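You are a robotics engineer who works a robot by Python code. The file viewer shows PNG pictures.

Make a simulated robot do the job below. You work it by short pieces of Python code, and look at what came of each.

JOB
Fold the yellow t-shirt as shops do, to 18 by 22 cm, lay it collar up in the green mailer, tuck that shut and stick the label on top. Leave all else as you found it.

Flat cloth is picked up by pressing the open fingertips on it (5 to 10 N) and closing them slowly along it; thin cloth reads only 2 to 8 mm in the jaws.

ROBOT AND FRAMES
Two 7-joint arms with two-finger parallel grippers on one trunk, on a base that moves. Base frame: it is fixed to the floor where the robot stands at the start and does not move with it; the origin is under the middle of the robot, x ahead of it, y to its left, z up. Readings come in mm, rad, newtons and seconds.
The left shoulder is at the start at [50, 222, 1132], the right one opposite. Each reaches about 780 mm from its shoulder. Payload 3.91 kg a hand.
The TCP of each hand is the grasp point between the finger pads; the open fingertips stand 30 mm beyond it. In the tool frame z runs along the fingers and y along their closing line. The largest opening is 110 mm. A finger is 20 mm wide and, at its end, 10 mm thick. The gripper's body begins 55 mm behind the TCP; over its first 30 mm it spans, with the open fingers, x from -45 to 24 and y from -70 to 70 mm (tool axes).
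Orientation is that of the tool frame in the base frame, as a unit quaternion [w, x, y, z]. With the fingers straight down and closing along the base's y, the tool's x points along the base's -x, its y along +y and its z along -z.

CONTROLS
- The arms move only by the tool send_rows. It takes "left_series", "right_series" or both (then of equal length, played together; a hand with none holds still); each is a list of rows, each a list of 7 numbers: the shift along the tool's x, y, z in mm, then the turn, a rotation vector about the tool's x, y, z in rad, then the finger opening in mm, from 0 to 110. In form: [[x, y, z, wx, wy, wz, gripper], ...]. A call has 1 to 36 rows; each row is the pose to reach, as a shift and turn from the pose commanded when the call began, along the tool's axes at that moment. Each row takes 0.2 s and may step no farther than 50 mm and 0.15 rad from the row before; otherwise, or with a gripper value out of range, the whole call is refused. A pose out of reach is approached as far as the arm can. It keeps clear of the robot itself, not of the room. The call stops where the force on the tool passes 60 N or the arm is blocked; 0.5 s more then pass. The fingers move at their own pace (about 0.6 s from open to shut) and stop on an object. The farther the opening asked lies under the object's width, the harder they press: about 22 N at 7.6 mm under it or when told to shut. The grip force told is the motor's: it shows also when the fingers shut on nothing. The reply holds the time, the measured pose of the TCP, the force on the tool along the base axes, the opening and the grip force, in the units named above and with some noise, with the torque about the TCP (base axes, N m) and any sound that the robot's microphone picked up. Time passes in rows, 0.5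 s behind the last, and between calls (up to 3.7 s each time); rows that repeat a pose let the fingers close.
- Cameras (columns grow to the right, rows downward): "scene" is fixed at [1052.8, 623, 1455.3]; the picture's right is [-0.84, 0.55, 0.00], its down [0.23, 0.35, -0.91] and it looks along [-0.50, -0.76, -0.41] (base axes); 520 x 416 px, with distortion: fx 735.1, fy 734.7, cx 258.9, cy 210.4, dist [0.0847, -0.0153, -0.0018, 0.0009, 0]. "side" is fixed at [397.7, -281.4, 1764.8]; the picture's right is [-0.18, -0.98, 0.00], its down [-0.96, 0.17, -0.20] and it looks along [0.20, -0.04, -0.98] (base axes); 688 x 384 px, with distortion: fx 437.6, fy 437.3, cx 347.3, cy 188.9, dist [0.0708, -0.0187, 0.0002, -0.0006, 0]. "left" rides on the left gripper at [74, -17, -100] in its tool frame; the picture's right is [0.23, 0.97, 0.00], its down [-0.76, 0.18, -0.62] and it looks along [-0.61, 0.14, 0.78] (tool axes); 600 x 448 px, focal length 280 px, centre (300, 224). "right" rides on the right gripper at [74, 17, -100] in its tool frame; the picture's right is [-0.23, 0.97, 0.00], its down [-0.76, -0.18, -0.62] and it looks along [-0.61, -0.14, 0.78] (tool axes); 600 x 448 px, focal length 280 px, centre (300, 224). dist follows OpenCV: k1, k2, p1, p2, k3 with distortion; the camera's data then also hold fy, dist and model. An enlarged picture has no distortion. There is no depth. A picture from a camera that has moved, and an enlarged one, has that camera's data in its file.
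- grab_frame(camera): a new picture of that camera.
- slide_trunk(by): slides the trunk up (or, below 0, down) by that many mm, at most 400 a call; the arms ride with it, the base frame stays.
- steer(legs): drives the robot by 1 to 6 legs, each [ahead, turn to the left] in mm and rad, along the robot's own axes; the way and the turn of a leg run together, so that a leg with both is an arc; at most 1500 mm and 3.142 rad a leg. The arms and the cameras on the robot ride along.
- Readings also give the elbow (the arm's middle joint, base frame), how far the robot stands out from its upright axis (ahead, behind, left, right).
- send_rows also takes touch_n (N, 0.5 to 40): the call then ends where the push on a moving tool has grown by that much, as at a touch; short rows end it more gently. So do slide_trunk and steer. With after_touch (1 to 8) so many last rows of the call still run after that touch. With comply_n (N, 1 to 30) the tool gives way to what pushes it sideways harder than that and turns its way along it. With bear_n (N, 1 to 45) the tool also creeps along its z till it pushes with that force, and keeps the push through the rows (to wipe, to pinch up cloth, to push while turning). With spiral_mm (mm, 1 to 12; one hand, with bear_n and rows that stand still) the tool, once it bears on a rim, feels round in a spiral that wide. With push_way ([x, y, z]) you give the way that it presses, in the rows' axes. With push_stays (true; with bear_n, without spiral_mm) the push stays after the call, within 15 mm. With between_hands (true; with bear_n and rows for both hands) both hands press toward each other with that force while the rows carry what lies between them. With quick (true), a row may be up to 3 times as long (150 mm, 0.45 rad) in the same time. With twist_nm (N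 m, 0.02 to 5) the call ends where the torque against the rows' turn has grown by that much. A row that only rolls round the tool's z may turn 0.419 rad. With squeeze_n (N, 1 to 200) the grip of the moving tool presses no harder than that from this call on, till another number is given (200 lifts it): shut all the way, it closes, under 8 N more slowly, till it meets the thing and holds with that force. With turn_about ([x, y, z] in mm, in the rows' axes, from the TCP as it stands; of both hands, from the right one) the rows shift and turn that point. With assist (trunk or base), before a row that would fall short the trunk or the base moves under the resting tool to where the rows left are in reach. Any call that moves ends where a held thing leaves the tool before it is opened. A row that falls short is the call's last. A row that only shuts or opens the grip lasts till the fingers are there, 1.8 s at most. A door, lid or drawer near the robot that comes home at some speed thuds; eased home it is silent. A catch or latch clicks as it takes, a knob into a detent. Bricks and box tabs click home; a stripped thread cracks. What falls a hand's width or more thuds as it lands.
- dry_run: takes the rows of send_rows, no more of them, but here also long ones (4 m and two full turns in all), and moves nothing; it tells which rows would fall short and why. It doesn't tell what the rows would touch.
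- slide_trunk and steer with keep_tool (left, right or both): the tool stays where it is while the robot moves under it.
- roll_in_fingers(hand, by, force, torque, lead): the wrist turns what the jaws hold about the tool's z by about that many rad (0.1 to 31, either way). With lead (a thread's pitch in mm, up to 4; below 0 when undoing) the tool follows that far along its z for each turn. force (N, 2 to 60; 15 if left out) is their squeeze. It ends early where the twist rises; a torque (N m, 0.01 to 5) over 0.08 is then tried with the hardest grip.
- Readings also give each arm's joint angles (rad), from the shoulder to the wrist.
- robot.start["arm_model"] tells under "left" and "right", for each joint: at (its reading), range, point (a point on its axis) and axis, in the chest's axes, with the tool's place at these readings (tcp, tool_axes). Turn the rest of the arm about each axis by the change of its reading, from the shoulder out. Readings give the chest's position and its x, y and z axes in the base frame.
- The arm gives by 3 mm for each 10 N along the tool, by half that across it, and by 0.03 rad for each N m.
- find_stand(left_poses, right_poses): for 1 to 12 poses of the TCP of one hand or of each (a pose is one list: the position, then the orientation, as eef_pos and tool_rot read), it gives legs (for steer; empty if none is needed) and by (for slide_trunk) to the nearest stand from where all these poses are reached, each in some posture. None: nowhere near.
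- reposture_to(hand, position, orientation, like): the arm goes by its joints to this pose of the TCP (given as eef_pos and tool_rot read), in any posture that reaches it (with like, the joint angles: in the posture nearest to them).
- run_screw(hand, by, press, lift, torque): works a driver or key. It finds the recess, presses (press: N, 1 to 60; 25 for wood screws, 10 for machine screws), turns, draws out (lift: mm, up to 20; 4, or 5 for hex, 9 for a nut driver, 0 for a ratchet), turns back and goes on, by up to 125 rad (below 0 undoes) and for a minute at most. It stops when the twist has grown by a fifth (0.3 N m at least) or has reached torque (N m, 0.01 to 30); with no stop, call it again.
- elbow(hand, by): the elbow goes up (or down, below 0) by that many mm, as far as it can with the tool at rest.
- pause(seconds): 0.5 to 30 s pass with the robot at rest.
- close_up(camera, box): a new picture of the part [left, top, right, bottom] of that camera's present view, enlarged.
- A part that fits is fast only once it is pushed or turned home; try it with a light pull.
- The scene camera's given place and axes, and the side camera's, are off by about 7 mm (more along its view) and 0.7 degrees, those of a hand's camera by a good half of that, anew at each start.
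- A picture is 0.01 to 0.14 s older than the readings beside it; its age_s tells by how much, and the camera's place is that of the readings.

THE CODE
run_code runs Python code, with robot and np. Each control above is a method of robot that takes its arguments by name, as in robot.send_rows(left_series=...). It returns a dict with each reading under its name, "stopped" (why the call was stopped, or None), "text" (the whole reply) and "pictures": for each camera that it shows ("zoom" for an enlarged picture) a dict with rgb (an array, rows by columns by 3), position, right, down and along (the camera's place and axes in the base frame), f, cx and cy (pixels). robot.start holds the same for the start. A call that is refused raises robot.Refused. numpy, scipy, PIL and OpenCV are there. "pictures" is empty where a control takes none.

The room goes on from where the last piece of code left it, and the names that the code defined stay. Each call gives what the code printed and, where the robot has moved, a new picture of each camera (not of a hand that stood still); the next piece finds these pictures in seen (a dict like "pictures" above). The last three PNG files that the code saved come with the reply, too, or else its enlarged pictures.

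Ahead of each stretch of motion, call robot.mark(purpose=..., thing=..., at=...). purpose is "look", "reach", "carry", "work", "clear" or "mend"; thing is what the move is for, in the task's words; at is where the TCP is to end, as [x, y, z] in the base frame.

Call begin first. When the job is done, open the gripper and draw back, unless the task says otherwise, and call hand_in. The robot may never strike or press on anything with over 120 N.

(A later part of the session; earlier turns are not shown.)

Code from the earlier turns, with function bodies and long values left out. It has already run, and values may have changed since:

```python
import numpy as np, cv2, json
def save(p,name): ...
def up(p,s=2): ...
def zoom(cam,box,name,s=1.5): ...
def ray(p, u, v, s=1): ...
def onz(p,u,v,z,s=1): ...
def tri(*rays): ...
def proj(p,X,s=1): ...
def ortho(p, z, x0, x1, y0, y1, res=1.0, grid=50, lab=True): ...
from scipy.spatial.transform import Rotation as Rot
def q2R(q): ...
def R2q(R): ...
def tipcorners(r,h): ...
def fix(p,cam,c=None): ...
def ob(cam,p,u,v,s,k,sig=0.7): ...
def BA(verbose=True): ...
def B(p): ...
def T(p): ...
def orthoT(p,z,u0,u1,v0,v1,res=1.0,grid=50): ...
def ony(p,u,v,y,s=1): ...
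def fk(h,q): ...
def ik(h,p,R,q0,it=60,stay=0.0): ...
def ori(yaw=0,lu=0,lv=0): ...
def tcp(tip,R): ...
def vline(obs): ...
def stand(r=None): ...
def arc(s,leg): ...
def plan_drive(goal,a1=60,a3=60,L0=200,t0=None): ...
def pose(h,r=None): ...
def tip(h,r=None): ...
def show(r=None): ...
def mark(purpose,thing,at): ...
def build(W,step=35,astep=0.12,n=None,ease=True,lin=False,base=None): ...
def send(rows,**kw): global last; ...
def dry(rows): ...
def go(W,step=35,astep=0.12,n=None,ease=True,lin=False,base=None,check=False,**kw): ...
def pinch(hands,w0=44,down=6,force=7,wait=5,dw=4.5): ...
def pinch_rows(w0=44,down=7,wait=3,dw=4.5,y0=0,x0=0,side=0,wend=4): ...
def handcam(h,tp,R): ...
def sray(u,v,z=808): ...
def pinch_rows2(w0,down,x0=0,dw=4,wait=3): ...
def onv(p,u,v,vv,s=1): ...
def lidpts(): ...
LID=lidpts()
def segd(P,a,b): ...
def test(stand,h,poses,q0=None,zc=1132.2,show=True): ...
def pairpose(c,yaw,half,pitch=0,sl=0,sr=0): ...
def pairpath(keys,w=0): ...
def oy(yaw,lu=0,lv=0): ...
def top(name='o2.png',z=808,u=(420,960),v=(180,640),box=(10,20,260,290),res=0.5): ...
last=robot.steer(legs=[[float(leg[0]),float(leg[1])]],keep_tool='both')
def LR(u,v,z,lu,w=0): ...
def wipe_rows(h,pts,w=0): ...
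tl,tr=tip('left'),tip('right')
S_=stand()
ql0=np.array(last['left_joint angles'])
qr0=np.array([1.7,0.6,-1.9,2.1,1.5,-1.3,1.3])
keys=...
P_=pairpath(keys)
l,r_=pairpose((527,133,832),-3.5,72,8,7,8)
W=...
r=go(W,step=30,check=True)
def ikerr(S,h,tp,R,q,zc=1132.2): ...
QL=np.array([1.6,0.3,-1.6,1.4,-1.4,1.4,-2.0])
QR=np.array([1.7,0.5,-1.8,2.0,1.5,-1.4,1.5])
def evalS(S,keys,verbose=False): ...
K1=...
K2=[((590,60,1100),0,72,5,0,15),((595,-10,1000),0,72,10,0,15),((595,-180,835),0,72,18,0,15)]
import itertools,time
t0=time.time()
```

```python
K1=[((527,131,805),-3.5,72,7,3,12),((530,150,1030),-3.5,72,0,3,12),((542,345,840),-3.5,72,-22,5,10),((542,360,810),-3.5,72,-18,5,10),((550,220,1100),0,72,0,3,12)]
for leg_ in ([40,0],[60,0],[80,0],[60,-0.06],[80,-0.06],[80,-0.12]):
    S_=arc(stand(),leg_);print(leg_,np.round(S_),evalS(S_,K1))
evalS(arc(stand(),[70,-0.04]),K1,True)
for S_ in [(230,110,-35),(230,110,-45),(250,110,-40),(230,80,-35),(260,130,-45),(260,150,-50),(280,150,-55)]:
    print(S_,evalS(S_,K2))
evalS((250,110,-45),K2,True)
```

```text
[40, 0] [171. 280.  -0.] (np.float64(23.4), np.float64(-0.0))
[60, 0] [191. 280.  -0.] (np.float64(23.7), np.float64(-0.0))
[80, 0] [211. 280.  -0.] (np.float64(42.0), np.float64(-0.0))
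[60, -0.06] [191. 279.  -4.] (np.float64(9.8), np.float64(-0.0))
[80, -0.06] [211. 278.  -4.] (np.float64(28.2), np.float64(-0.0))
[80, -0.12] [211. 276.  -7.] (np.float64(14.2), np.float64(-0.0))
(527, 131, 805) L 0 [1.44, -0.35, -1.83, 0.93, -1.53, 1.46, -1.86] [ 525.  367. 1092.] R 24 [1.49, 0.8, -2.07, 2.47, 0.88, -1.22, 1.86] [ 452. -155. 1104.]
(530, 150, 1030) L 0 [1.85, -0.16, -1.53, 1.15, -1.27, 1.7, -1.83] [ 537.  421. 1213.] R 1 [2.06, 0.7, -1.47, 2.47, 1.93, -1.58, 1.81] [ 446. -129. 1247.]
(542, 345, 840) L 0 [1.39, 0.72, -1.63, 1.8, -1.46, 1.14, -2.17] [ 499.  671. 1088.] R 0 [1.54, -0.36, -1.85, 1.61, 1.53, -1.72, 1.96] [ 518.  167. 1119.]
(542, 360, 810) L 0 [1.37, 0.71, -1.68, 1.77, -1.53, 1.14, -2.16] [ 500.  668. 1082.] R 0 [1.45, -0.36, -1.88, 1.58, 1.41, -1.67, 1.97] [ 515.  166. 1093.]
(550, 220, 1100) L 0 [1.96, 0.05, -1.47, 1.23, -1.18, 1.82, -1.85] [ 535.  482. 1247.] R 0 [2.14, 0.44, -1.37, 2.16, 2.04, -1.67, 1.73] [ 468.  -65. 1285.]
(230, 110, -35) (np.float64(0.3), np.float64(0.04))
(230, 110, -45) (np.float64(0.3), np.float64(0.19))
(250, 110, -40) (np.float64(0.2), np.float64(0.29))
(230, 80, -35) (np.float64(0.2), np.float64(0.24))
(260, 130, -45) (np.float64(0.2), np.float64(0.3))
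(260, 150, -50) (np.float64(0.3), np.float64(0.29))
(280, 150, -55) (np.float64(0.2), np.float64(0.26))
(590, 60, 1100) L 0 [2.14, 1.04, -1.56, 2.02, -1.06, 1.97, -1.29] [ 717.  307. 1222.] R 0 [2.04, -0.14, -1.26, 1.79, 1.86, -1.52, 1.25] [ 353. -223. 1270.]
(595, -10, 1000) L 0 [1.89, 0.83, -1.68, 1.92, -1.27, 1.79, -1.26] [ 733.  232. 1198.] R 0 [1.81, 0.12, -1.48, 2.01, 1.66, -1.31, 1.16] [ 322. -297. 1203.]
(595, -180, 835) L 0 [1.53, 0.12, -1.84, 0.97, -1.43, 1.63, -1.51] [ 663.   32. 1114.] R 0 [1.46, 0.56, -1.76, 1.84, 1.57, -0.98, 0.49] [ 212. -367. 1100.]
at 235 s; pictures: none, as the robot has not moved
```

```python
def evalS2(S,keys,verbose=False):
    worst=0;clr=999;ev=0
    ql,qr=QL,QR
    for k in keys:
        l,r=pairpose(*k)
        ql,el,pl=ikerr(S,'left',*l,QL);qr,er,pr=ikerr(S,'right',*r,QR)
        worst=max(worst,el,er);c=min(segd(LID,pl[1],pl[3]),segd(LID,pl[3],pl[5]))-48;clr=min(clr,c);ev=min(ev,pr[3][1])
        if verbose: print(k[0],'L',round(el),ql.round(2).tolist(),pl[3].round(),pl[5].round(),round(c),'R',round(er),qr.round(2).tolist(),pr[3].round())
    return int(worst),int(clr),int(ev)
for sp in [(7,7),(9,5),(5,9)]:
  K1=[((527,131,805),-3.5,72,6,*sp),((530,150,1030),-3.5,72,0,*sp),((542,340,840),-3.5,72,-20,*sp),((542,355,810),-3.5,72,-17,*sp)]
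  print(sp,[(l_,evalS2(arc(stand(),l_),K1)[0]) for l_ in ([45,-0.05],[60,-0.05],[75,-0.05],[45,-0.1],[60,-0.1],[75,-0.1],[90,-0.1])])
K2=[((590,60,1100),0,72,5,-3,17),((595,-10,1000),0,72,10,-3,17),((595,-180,835),0,72,15,-3,17)]
for S_ in [(230,110,-35),(200,110,-35),(200,80,-35),(180,80,-30),(200,110,-45),(170,100,-45),(210,60,-25),(230,60,-25)]:
    print(S_,evalS2(S_,K2))
evalS2((200,80,-35),K2,True)
```

```text
(7, 7) [([45, -0.05], 4), ([60, -0.05], 0), ([75, -0.05], 9), ([45, -0.1], 0), ([60, -0.1], 0), ([75, -0.1], 0), ([90, -0.1], 11)]
(9, 5) [([45, -0.05], 8), ([60, -0.05], 1), ([75, -0.05], 2), ([45, -0.1], 0), ([60, -0.1], 0), ([75, -0.1], 0), ([90, -0.1], 4)]
(5, 9) [([45, -0.05], 0), ([60, -0.05], 1), ([75, -0.05], 15), ([45, -0.1], 0), ([60, -0.1], 0), ([75, -0.1], 4), ([90, -0.1], 17)]
(230, 110, -35) (0, 25, -386)
(200, 110, -35) (0, 33, -378)
(200, 80, -35) (0, 33, -402)
(180, 80, -30) (0, 33, -406)
(200, 110, -45) (0, 25, -351)
(170, 100, -45) (0, 33, -347)
(210, 60, -25) (0, 33, -439)
(230, 60, -25) (0, 33, -444)
(590, 60, 1100) L 0 [2.06, 0.91, -1.56, 1.83, -1.22, 1.96, -1.56] [ 640.  314. 1226.] [ 651.   41. 1319.] 93 R 0 [2.03, -0.14, -1.31, 1.68, 1.79, -1.52, 1.31] [ 361. -229. 1267.]
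(595, -10, 1000) L 0 [1.88, 0.68, -1.7, 1.73, -1.37, 1.78, -1.5] [ 658.  240. 1203.] [ 656.  -48. 1216.] 33 R 0 [1.81, 0.12, -1.51, 1.95, 1.6, -1.31, 1.27] [ 341. -310. 1203.]
(595, -180, 835) L 0 [1.52, -0.04, -1.85, 0.78, -1.5, 1.59, -1.72] [ 593.   38. 1110.] [ 655. -237. 1047.] 34 R 0 [1.49, 0.61, -1.8, 1.9, 1.41, -0.94, 0.75] [ 234. -402. 1108.]
at 235 s; pictures: none, as the robot has not moved
```

```python
leg=[60,-0.1];S0_=stand();S1_=arc(S0_,leg)
def back(p,R,Sa,Sb):
    Ra=Rot.from_euler('z',Sa[2],degrees=True).as_matrix();Rb=Rot.from_euler('z',Sb[2],degrees=True).as_matrix()
    M=Ra@Rb.T;return M@(np.array(p)-[Sb[0],Sb[1],0])+[Sa[0],Sa[1],0],M@R
l,r_=pairpose((527,142,865),-3.5,72,5,7,7)
l=back(*l,S0_,S1_);r_=back(*r_,S0_,S1_);print(l[0],r_[0])
W={'left':[((526,452,833),oy(64,10,24),20),((518,461,860),oy(62,9,22),26),((530,400,897),oy(44,5,10),34),((545,270,892),oy(18,6,-1),40),(l[0],l[1],40)],
   'right':[((561,137,820),ori(-85,-27,9),18),((545,140,848),ori(-82,-25,8),24),((480,152,878),ori(-50,-15,0),34),((425,168,875),ori(-16,-9,-4),40),(r_[0],r_[1],40)]}
r=go(W,step=32,check=True)
if 'every row is in reach' in r['text']:
    mark('clear','yellow t-shirt',l[0])
    go(W,step=32)
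    mark('reach','yellow t-shirt',(599,138,865))
    last=robot.steer(legs=[leg]);show()
    pL=fix(zoom('left',[0,0,600,448],'b.png',1.5),'left')
    pR=fix(zoom('right',[0,0,600,448],'c.png',1.5),'right')
    top('a.png',z=810,u=(400,800),v=(30,620),box=(10,70,290,290),res=0.55)
```

```text
[550.9 182.2 865. ] [407.  176.6 865. ]
rows 16
DRY every row is in reach
rows 16
t 238.9 stopped None stand [130.8 280.6  -0.1] chest z 1132.6
  left tip [550.1 182.4 865.6] z [-0.13, 0.08, -0.99] x [-0.99, -0.05, 0.12] w 40.1 gf 0.1 F [-1.1  1.   0.2] elbow [ 469.6  424.  1151. ] q [1.66, -0.22, -1.89, 1.07, -1.23, 1.43, -1.88]
  right tip [407.5 176.7 865. ] z [0.12, 0.09, -0.99] x [-0.99, -0.03, -0.12] w 40.3 gf 0.1 F [ 0.3  0.2 -1. ] elbow [ 410.2 -128.5 1110. ] q [1.48, 0.76, -1.73, 2.49, 1.22, -1.43, 1.72]
   ["left joints allow a turn about the tool's z of: [1.047, -5.061]", "right joints allow a turn about the tool's z of: [1.396, -4.887]", 'stops so far: 1']
t 240.4 stopped None stand [197.  281.8  -5.9] chest z 1132.6
  left tip [598.3 137.  865.5] z [-0.12, 0.09, -0.99] x [-0.99, 0.06, 0.12] w 40.1 gf 0.0 F [-2.2 -0.7 -0.2] elbow [ 543.   385.8 1151.1] q [1.66, -0.22, -1.89, 1.07, -1.23, 1.43, -1.87]
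  right tip [454.7 146.1 865. ] z [0.13, 0.08, -0.99] x [-0.99, 0.08, -0.12] w 40.3 gf 0.1 F [ 0.3  1.7 -3. ] elbow [ 426.6 -157.7 1110. ] q [1.48, 0.76, -1.73, 2.49, 1.22, -1.43, 1.73]
   ['stops so far: 1']
at 240 s; pictures: scene, right, left, side, b.png, c.png, a.png
```

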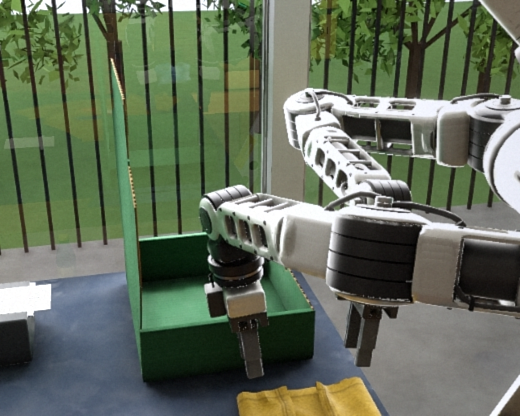

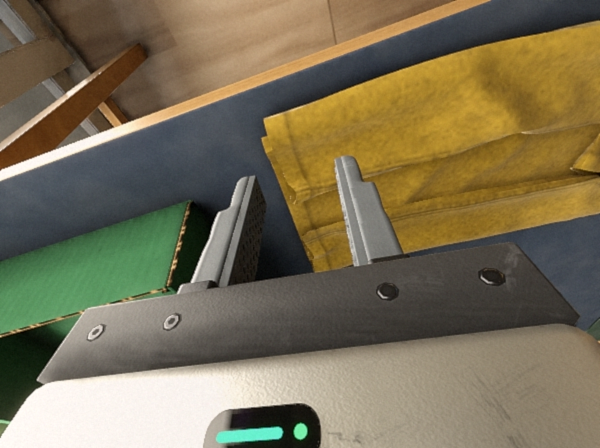

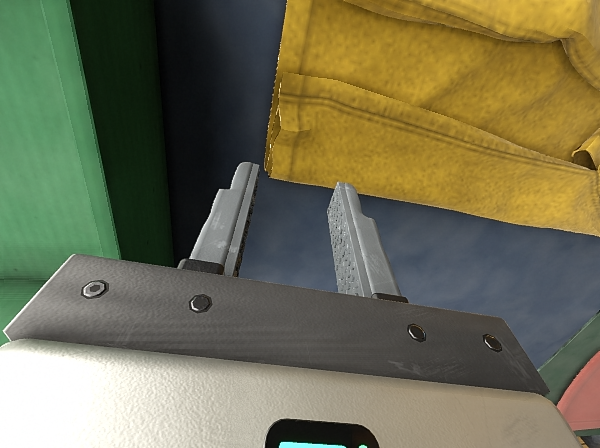

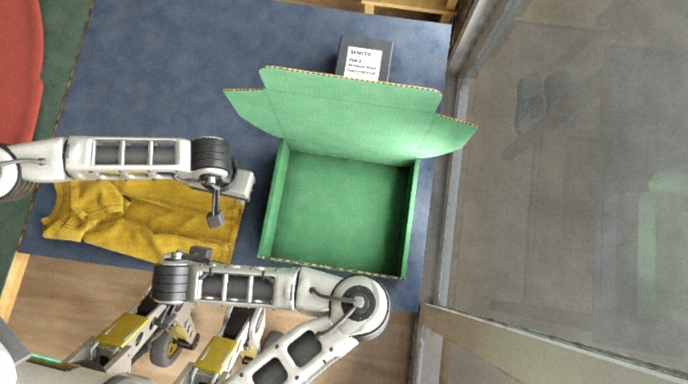

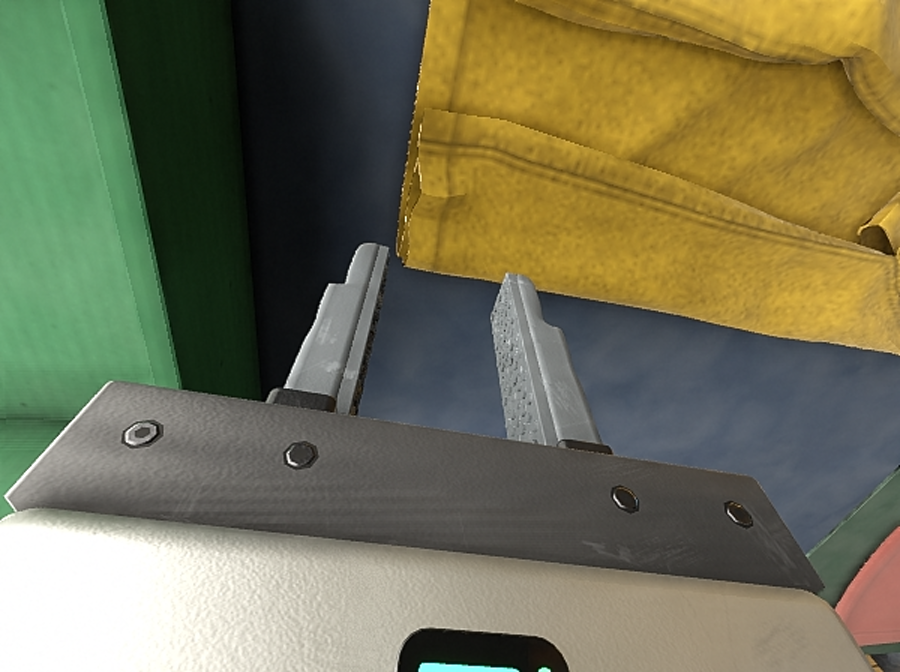

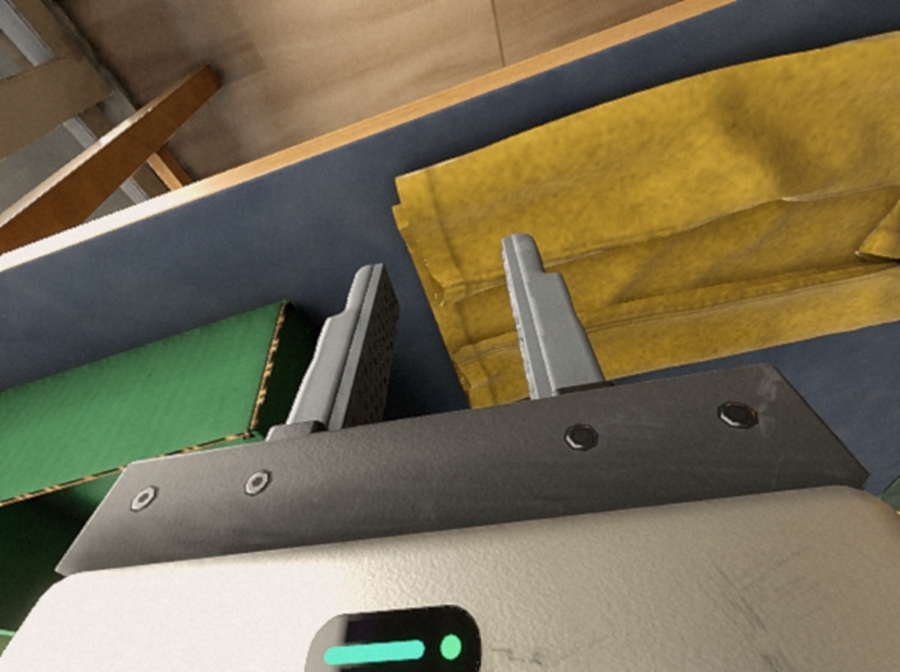

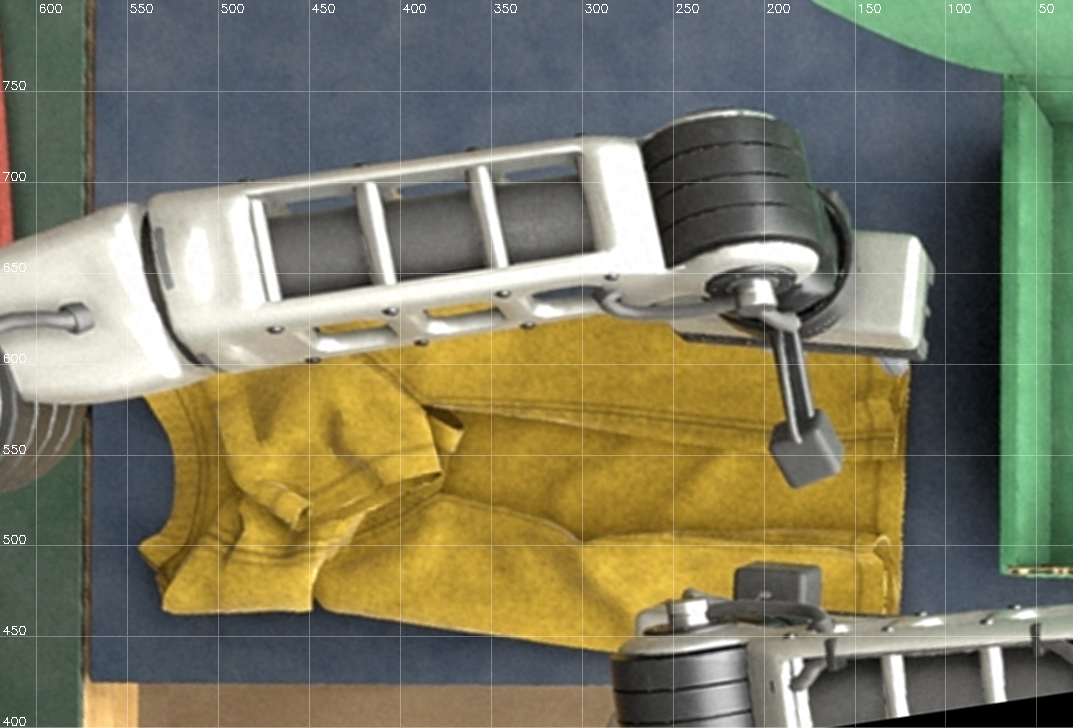

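```python
pLz=fix(zoom('left',[230,40,380,200],'b.png',1.5),'left')
pRz=fix(zoom('right',[230,100,380,230],'c.png',1.5),'right')
for px in [(403,266),(397,250),(410,235),(420,180),(424,110),(418,90),(500,283),(700,318)]: print('L',px,[T(onz(pL,*px,z,1.5)).round().tolist() for z in(803,812,820)])
for px in [(397,178),(400,205),(393,208),(415,255),(440,300),(520,135),(700,75)]: print('R',px,[T(onz(pR,*px,z,1.5)).round().tolist() for z in(803,812,820)])
```

```text
L (403, 266) [[619.0, 126.0, 803.0], [616.0, 125.0, 812.0], [612.0, 125.0, 820.0]]
L (397, 250) [[611.0, 122.0, 803.0], [608.0, 122.0, 812.0], [605.0, 121.0, 820.0]]
L (410, 235) [[603.0, 127.0, 803.0], [600.0, 127.0, 812.0], [597.0, 126.0, 820.0]]
L (420, 180) [[577.0, 129.0, 803.0], [575.0, 128.0, 812.0], [574.0, 128.0, 820.0]]
L (424, 110) [[549.0, 127.0, 803.0], [549.0, 127.0, 812.0], [548.0, 126.0, 820.0]]
L (418, 90) [[543.0, 124.0, 803.0], [542.0, 123.0, 812.0], [542.0, 123.0, 820.0]]
L (500, 283) [[623.0, 177.0, 803.0], [619.0, 174.0, 812.0], [616.0, 172.0, 820.0]]
L (700, 318) [[632.0, 303.0, 803.0], [627.0, 294.0, 812.0], [623.0, 287.0, 820.0]]
R (397, 178) [[442.0, 134.0, 803.0], [438.0, 135.0, 812.0], [435.0, 136.0, 820.0]]
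R (400, 205) [[454.0, 130.0, 803.0], [450.0, 131.0, 812.0], [446.0, 133.0, 820.0]]
R (393, 208) [[455.0, 126.0, 803.0], [450.0, 128.0, 812.0], [447.0, 130.0, 820.0]]
R (415, 255) [[482.0, 127.0, 803.0], [477.0, 129.0, 812.0], [472.0, 130.0, 820.0]]
R (440, 300) [[516.0, 130.0, 803.0], [508.0, 131.0, 812.0], [502.0, 133.0, 820.0]]
R (520, 135) [[442.0, 189.0, 803.0], [439.0, 188.0, 812.0], [435.0, 187.0, 820.0]]
R (700, 75) [[444.0, 264.0, 803.0], [440.0, 259.0, 812.0], [437.0, 254.0, 820.0]]
at 240 s; pictures: b.png, c.png
```

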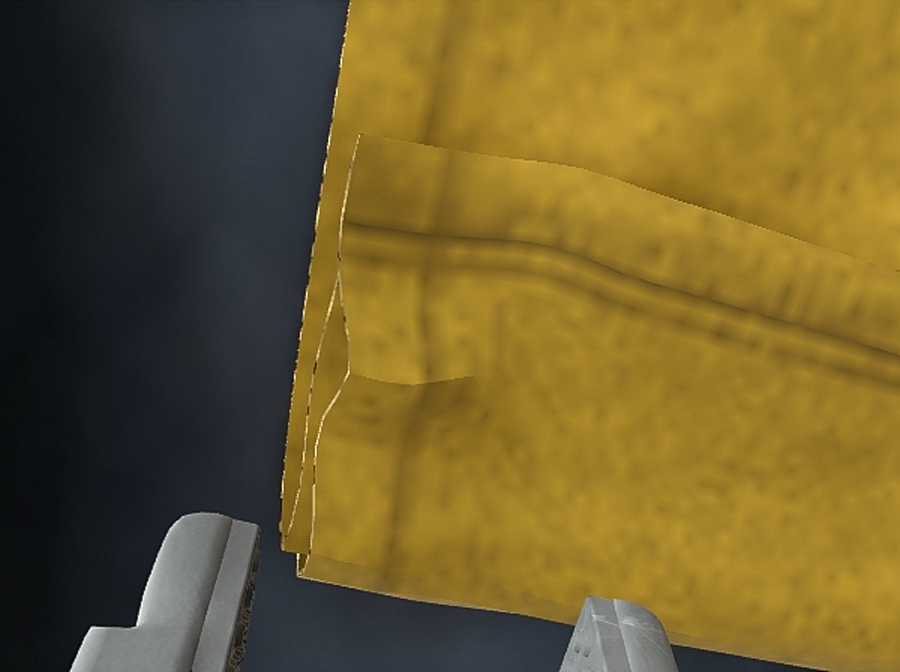

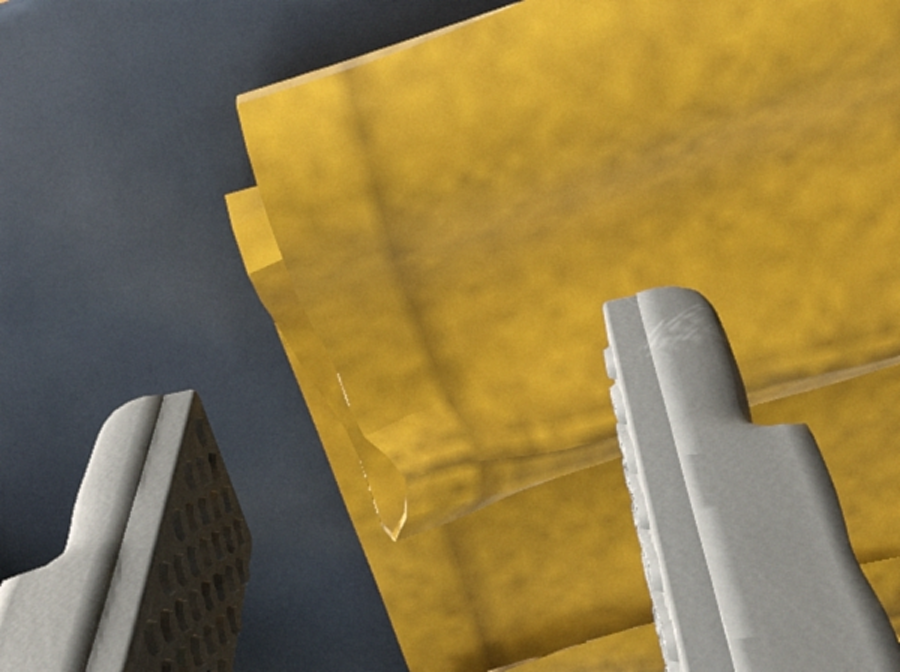

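```python
l,r_=pairpose((529.5,133.5,824),-3,69,7,8,6)
W={'left':[(l[0],l[1],40)],'right':[(r_[0],r_[1],40)]}
r=go(W,step=16,check=True)
l2,r2=pairpose((529.5,131,803),-3,69,7,8,6)
r2_=go({'left':[(l[0],l[1],40),(l2[0],l2[1],0)],'right':[(r_[0],r_[1],40),(r2[0],r2[1],0)]},step=16,check=True)
if 'every row is in reach' in r['text'] and 'every row is in reach' in r2_['text']:
    mark('reach','yellow t-shirt',(598,130,806))
    l,r_=pairpose((529.5,130,824),-3,69,7,8,6)
    go({'left':[(l[0],l[1],40)],'right':[(r_[0],r_[1],40)]},step=16)
    send({'left_series':pinch_rows2(40,15),'right_series':pinch_rows2(40,15)},bear_n=8)
    pL=fix(zoom('left',[200,60,420,230],'b.png',1.5),'left')
    pR=fix(zoom('right',[200,60,420,230],'c.png',1.5),'right')
```

```text
rows 5
DRY every row is in reach
rows 6
DRY every row is in reach
rows 5
t 242.5 stopped None stand [197.2 281.8  -5.9] chest z 1132.6
  left tip [597.5 126.7 823.8] z [-0.13, 0.13, -0.98] x [-0.99, 0.04, 0.14] w 40.1 gf 0.0 F [ 0.2 -0.6  0.7] elbow [ 531.2  358.5 1120. ] q [1.55, -0.31, -1.94, 0.9, -1.26, 1.44, -1.92]
  right tip [460.9 133.3 824.2] z [0.11, 0.12, -0.99] x [-0.99, 0.07, -0.11] w 40.3 gf 0.0 F [ 0.8  0.6 -0.6] elbow [ 404. -175. 1088.] q [1.38, 0.85, -1.8, 2.44, 1.09, -1.31, 1.61]
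   ["left joints allow a turn about the tool's z of: [1.047, -4.887]", "right joints allow a turn about the tool's z of: [1.571, -4.887]", 'stops so far: 1']
t 252.5 stopped None stand [197.2 281.9  -5.9] chest z 1132.6
  left tip [595.4 130.3 804.3] z [-0.13, 0.13, -0.98] x [-0.99, 0.04, 0.13] w 3.8 gf 22.0 F [-0.8  1.3  8.6] elbow [ 530.   359.1 1109. ] q [1.51, -0.32, -1.97, 0.89, -1.28, 1.41, -1.92]
  right tip [463.3 137.8 803.5] z [0.12, 0.12, -0.99] x [-0.99, 0.06, -0.11] w 6.2 gf 6.8 F [1.3 0.6 8.2] elbow [ 405.8 -171.2 1075. ] q [1.32, 0.83, -1.82, 2.39, 1.02, -1.28, 1.6]
   ["left joints allow a turn about the tool's z of: [1.047, -4.887]", "right joints allow a turn about the tool's z of: [1.571, -5.061]", 'stops so far: 1']
at 253 s; pictures: scene, right, left, side, b.png, c.png
```

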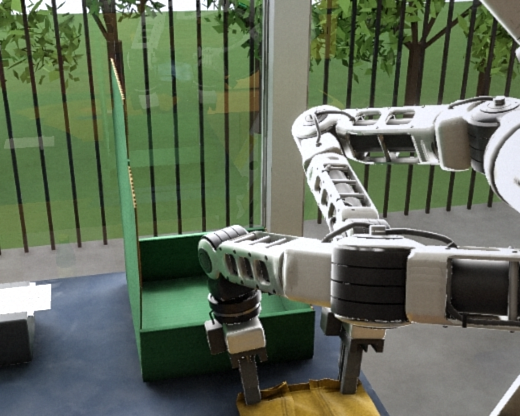

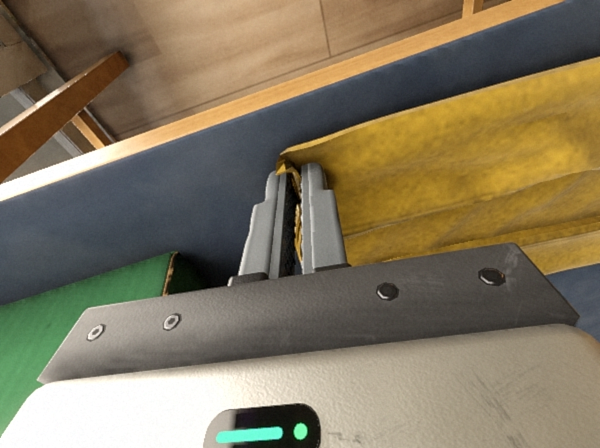

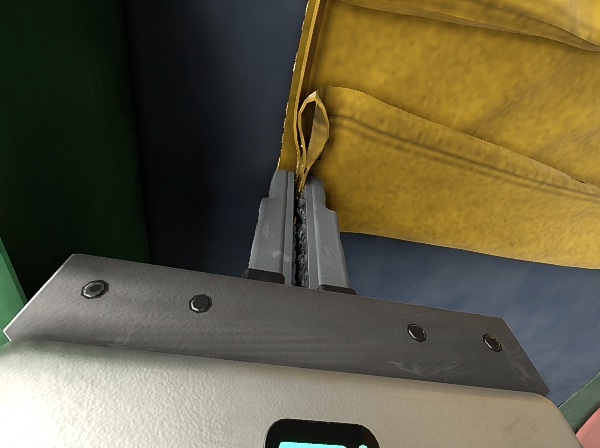

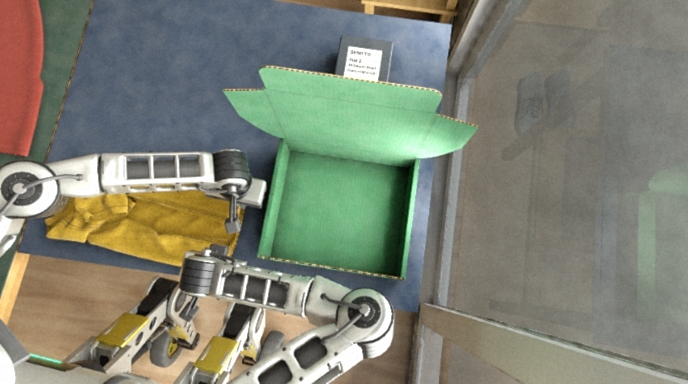

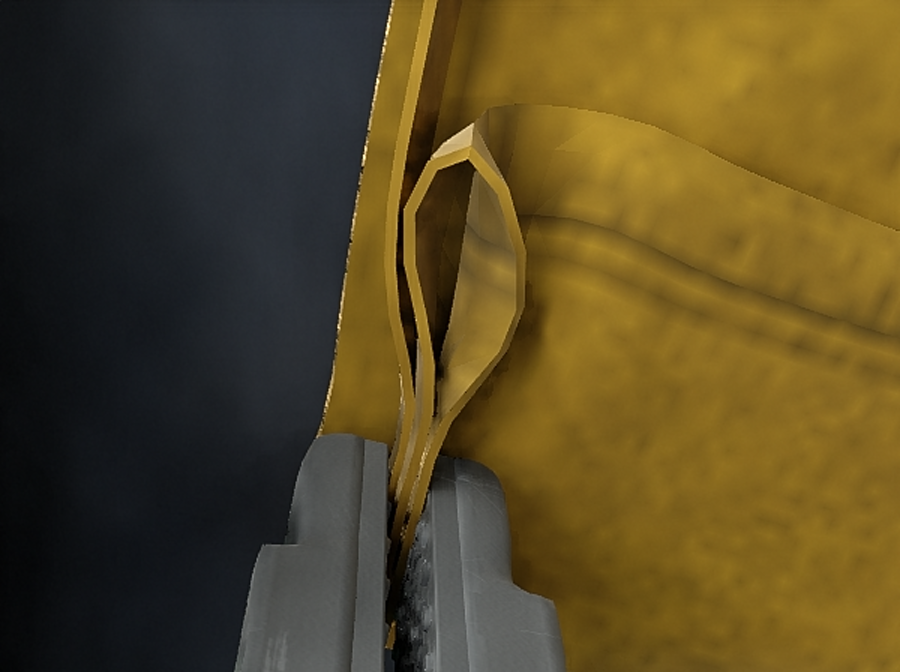

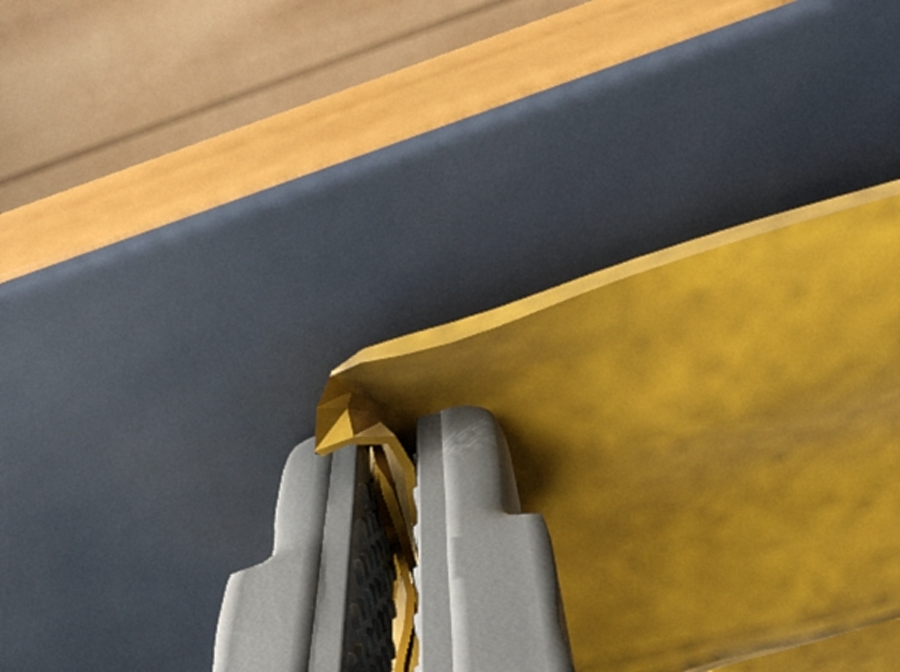

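```python
for ve in (340,355,370,385):
    for sp in [(8,6),(5,10),(3,12)]:
        print(ve,sp,evalS2(stand(),[((542,ve,840),-3.5,66,-20,*sp),((542,ve+18,810),-3.5,70,-17,*sp)])[0],end='; ')
    print()
evalS2(stand(),[((529,134,900),-3.5,66,5,8,6),((529,138,1030),-3.5,66,0,8,6),((531,170,985),-3.5,66,-4,8,6)],True)
top('a.png',z=810,u=(400,800),v=(30,620),box=(10,70,290,290),res=0.55)
```

```text
340 (8, 6) 0; 340 (5, 10) 0; 340 (3, 12) 0; 
355 (8, 6) 0; 355 (5, 10) 2; 355 (3, 12) 3; 
370 (8, 6) 16; 370 (5, 10) 17; 370 (3, 12) 18; 
385 (8, 6) 32; 385 (5, 10) 33; 385 (3, 12) 33; 
(529, 134, 900) L 0 [1.61, -0.21, -1.69, 1.06, -1.36, 1.6, -1.83] [ 546.  386. 1142.] [ 624.  109. 1117.] 65 R 5 [1.72, 0.79, -1.79, 2.47, 1.45, -1.34, 1.66] [ 425. -163. 1162.]
(529, 138, 1030) L 0 [1.83, -0.14, -1.52, 1.08, -1.21, 1.74, -1.83] [ 544.  406. 1207.] [ 625.  132. 1248.] 110 R 0 [2.02, 0.71, -1.5, 2.36, 1.96, -1.59, 1.62] [ 419. -144. 1236.]
(531, 170, 985) L 0 [1.73, 0.04, -1.55, 1.34, -1.27, 1.6, -1.79] [ 562.  459. 1181.] [ 628.  179. 1202.] 112 R 0 [1.92, 0.51, -1.58, 2.33, 1.81, -1.56, 1.77] [ 463.  -97. 1225.]
at 253 s; pictures: a.png
```

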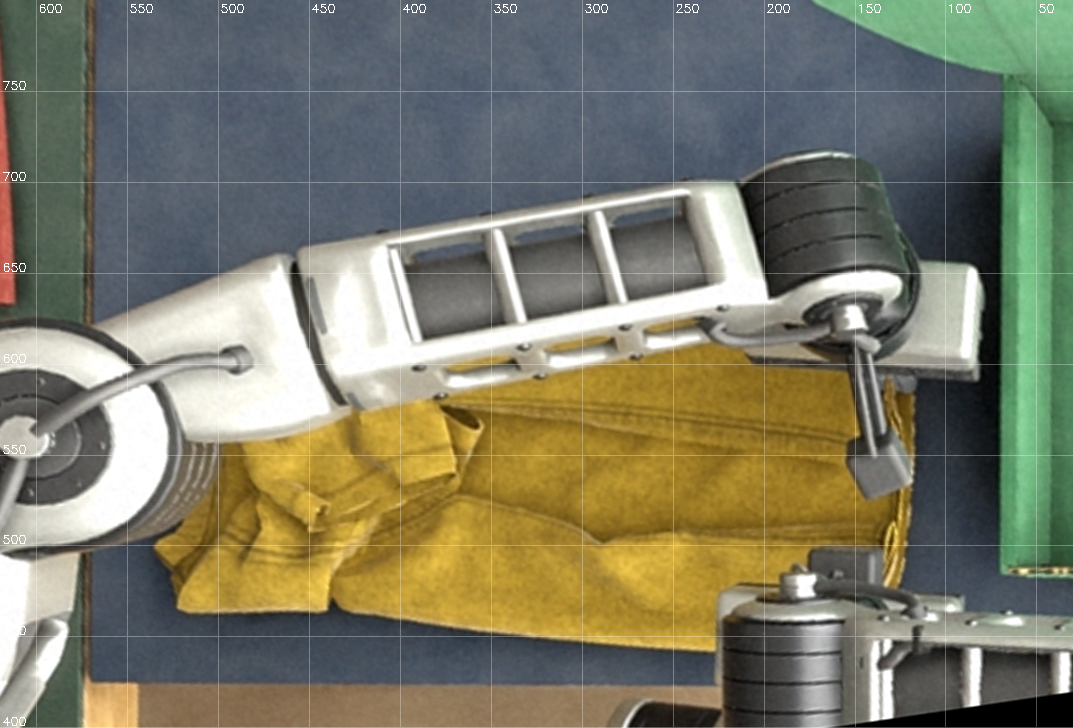

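```python
keys=[((529.5,134,806),-3.2,66.3,7,8,6),((533,133,850),-3.2,66.3,6,8,6),((538,133,930),-3.2,66.3,4,7,7),((540,136,1015),-3.2,66.3,2,7,7)]
W=pairpath(keys)
r=go(W,step=22,check=True)
if 'every row is in reach' in r['text']:
    mark('work','yellow t-shirt',W['left'][-1][0])
    go(W,step=22)
    pL=fix(zoom('left',[0,0,600,448],'b.png',1.5),'left')
    pR=fix(zoom('right',[0,0,600,448],'c.png',1.5),'right')
    top('a.png',z=810,u=(400,800),v=(30,620),box=(10,70,290,290),res=0.55)
```

```text
rows 12
DRY every row is in reach
rows 12
t 255.3 stopped None stand [197.2 281.8  -5.9] chest z 1132.2
  left tip [ 606.2  132.2 1012. ] z [-0.12, 0.04, -0.99] x [-0.99, 0.05, 0.13] w 3.4 gf 21.6 F [-1.5 -0.3 -0.2] elbow [ 534.7  394.6 1217. ] q [1.87, -0.18, -1.68, 1.01, -1.12, 1.66, -1.9]
  right tip [ 475.3  138.9 1011.3] z [0.12, 0.02, -0.99] x [-0.99, 0.06, -0.12] w 3.1 gf 21.8 F [ 1.1 -0.7 -1.7] elbow [ 426.5 -151.4 1192. ] q [1.81, 0.73, -1.39, 2.36, 1.82, -1.65, 1.6]
   ["left joints allow a turn about the tool's z of: [1.047, -4.538]", "right joints allow a turn about the tool's z of: [1.396, -4.538]", 'stops so far: 1']
at 256 s; pictures: scene, right, left, side, b.png, c.png, a.png
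```

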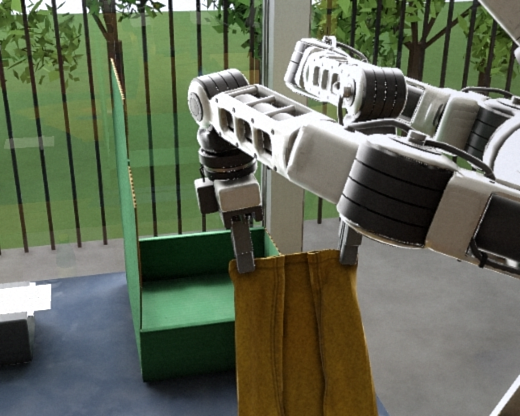

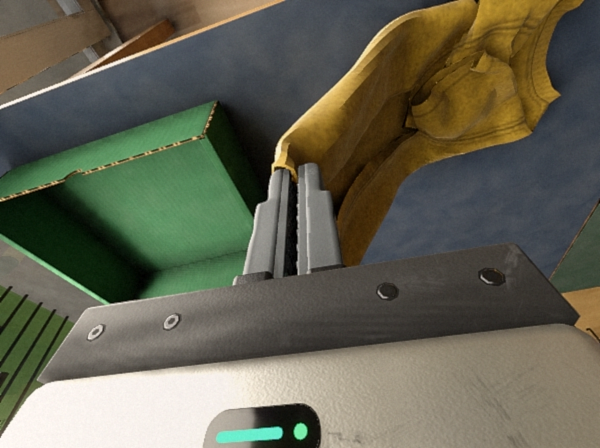

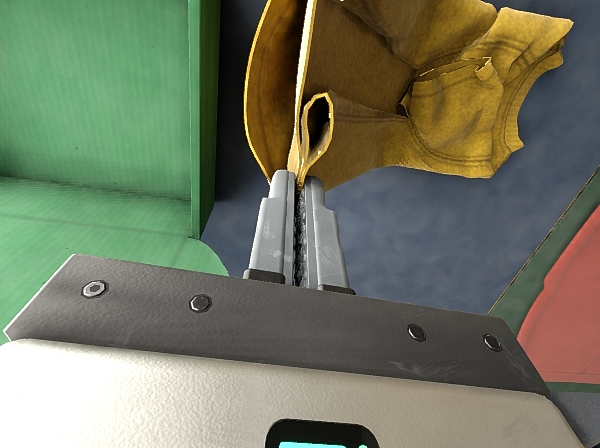

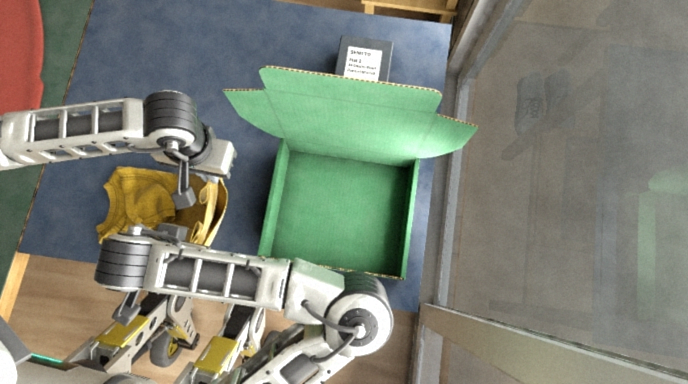

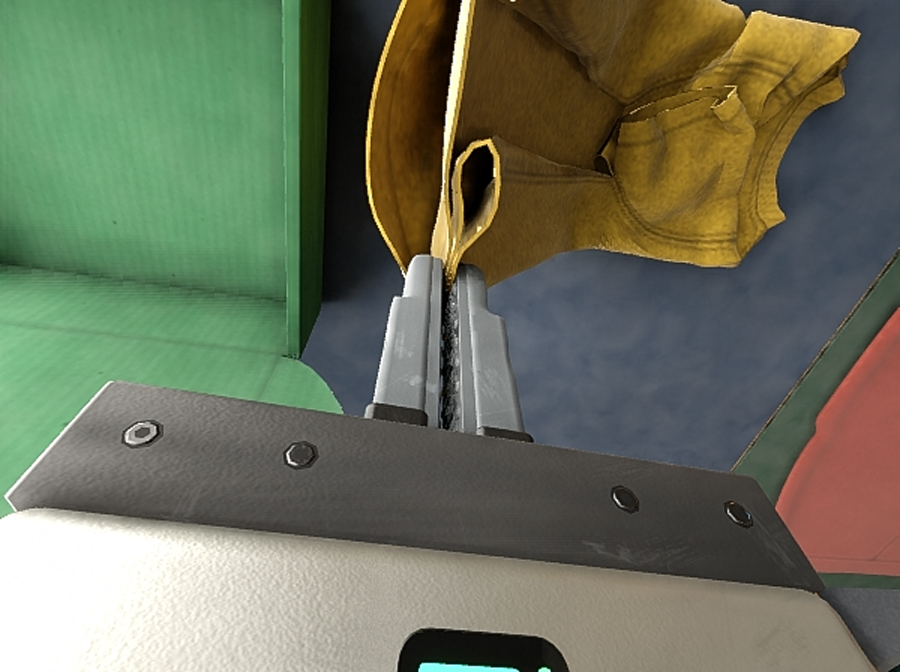

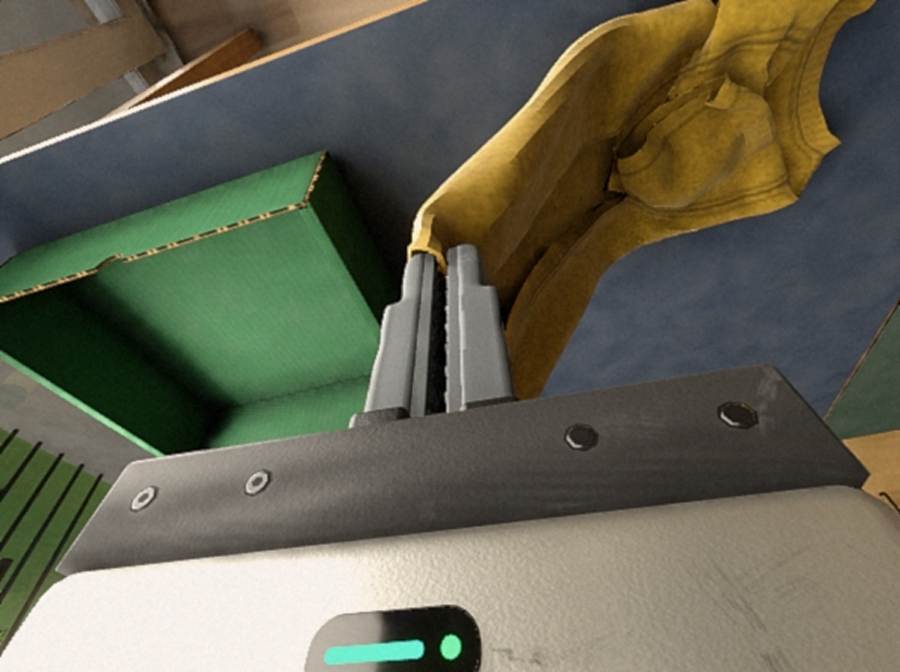

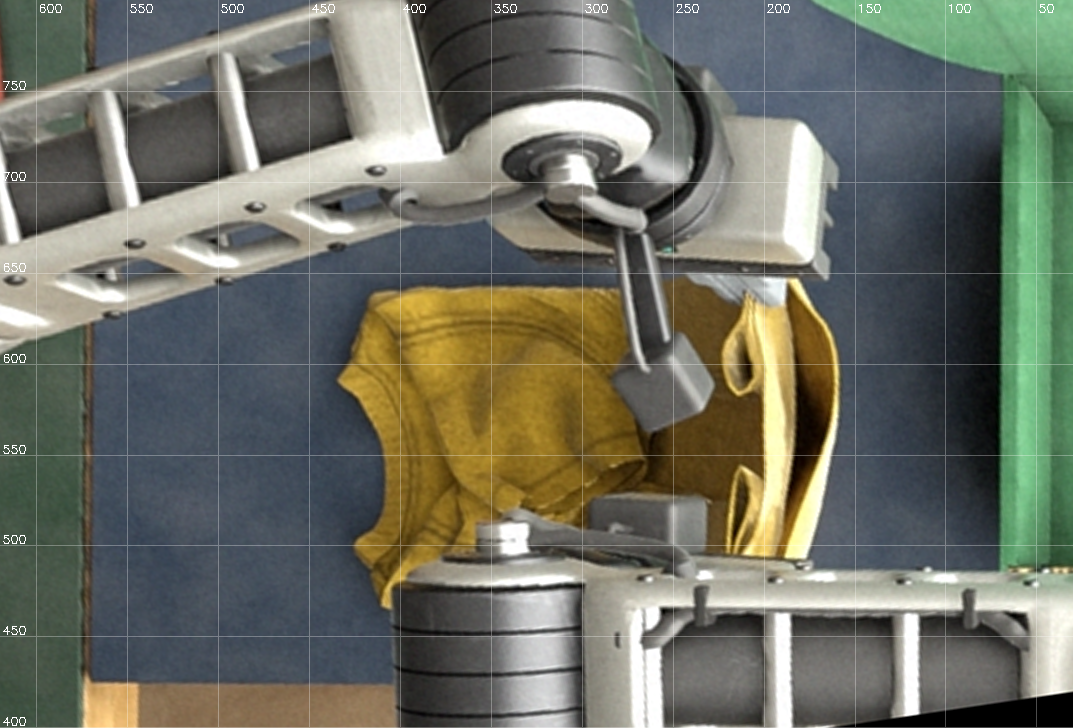

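```python
keys=[((543,138,1050),-2.5,66.3,1,7,7),((547,150,1025),-2,66.3,-1,7,7),((550,172,988),-1.5,66.3,-4,7,7),((552,228,966),-1,66.3,-9,7,7),((553,290,922),-0.5,66.3,-15,7,7),((554,328,882),0,66.3,-18,7,7)]
W=pairpath(keys)
r=go(W,step=22,check=True)
if 'every row is in reach' in r['text']:
    mark('work','yellow t-shirt',W['left'][-1][0])
    go(W,step=22)
    pL=fix(zoom('left',[0,0,600,448],'b.png',1.5),'left')
    pR=fix(zoom('right',[0,0,600,448],'c.png',1.5),'right')
    top('a.png',z=812,u=(400,800),v=(30,620),box=(10,70,290,290),res=0.55)
```

```text
rows 16
DRY every row is in reach
rows 16
t 259.1 stopped None stand [197.2 281.8  -5.9] chest z 1132.5
  left tip [619.8 328.7 880.7] z [-0.12, -0.31, -0.94] x [-0.99, 0.04, 0.12] w 3.4 gf 22.0 F [-1.7 -1.9  0. ] elbow [ 522.3  651.6 1140. ] q [1.62, 0.72, -1.78, 1.8, -1.32, 1.16, -2.05]
  right tip [486.6 328.2 881.4] z [0.12, -0.31, -0.94] x [-0.99, -0.04, -0.11] w 3.1 gf 21.8 F [1.6 0.8 1.3] elbow [ 510.8  119.8 1154. ] q [1.66, -0.26, -1.77, 1.69, 1.6, -1.67, 1.8]
   ["left joints allow a turn about the tool's z of: [0.873, -5.411]", "right joints allow a turn about the tool's z of: [1.222, -4.712]", 'stops so far: 1']
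at 259 s; pictures: scene, right, left, side, b.png, c.png, a.png
```

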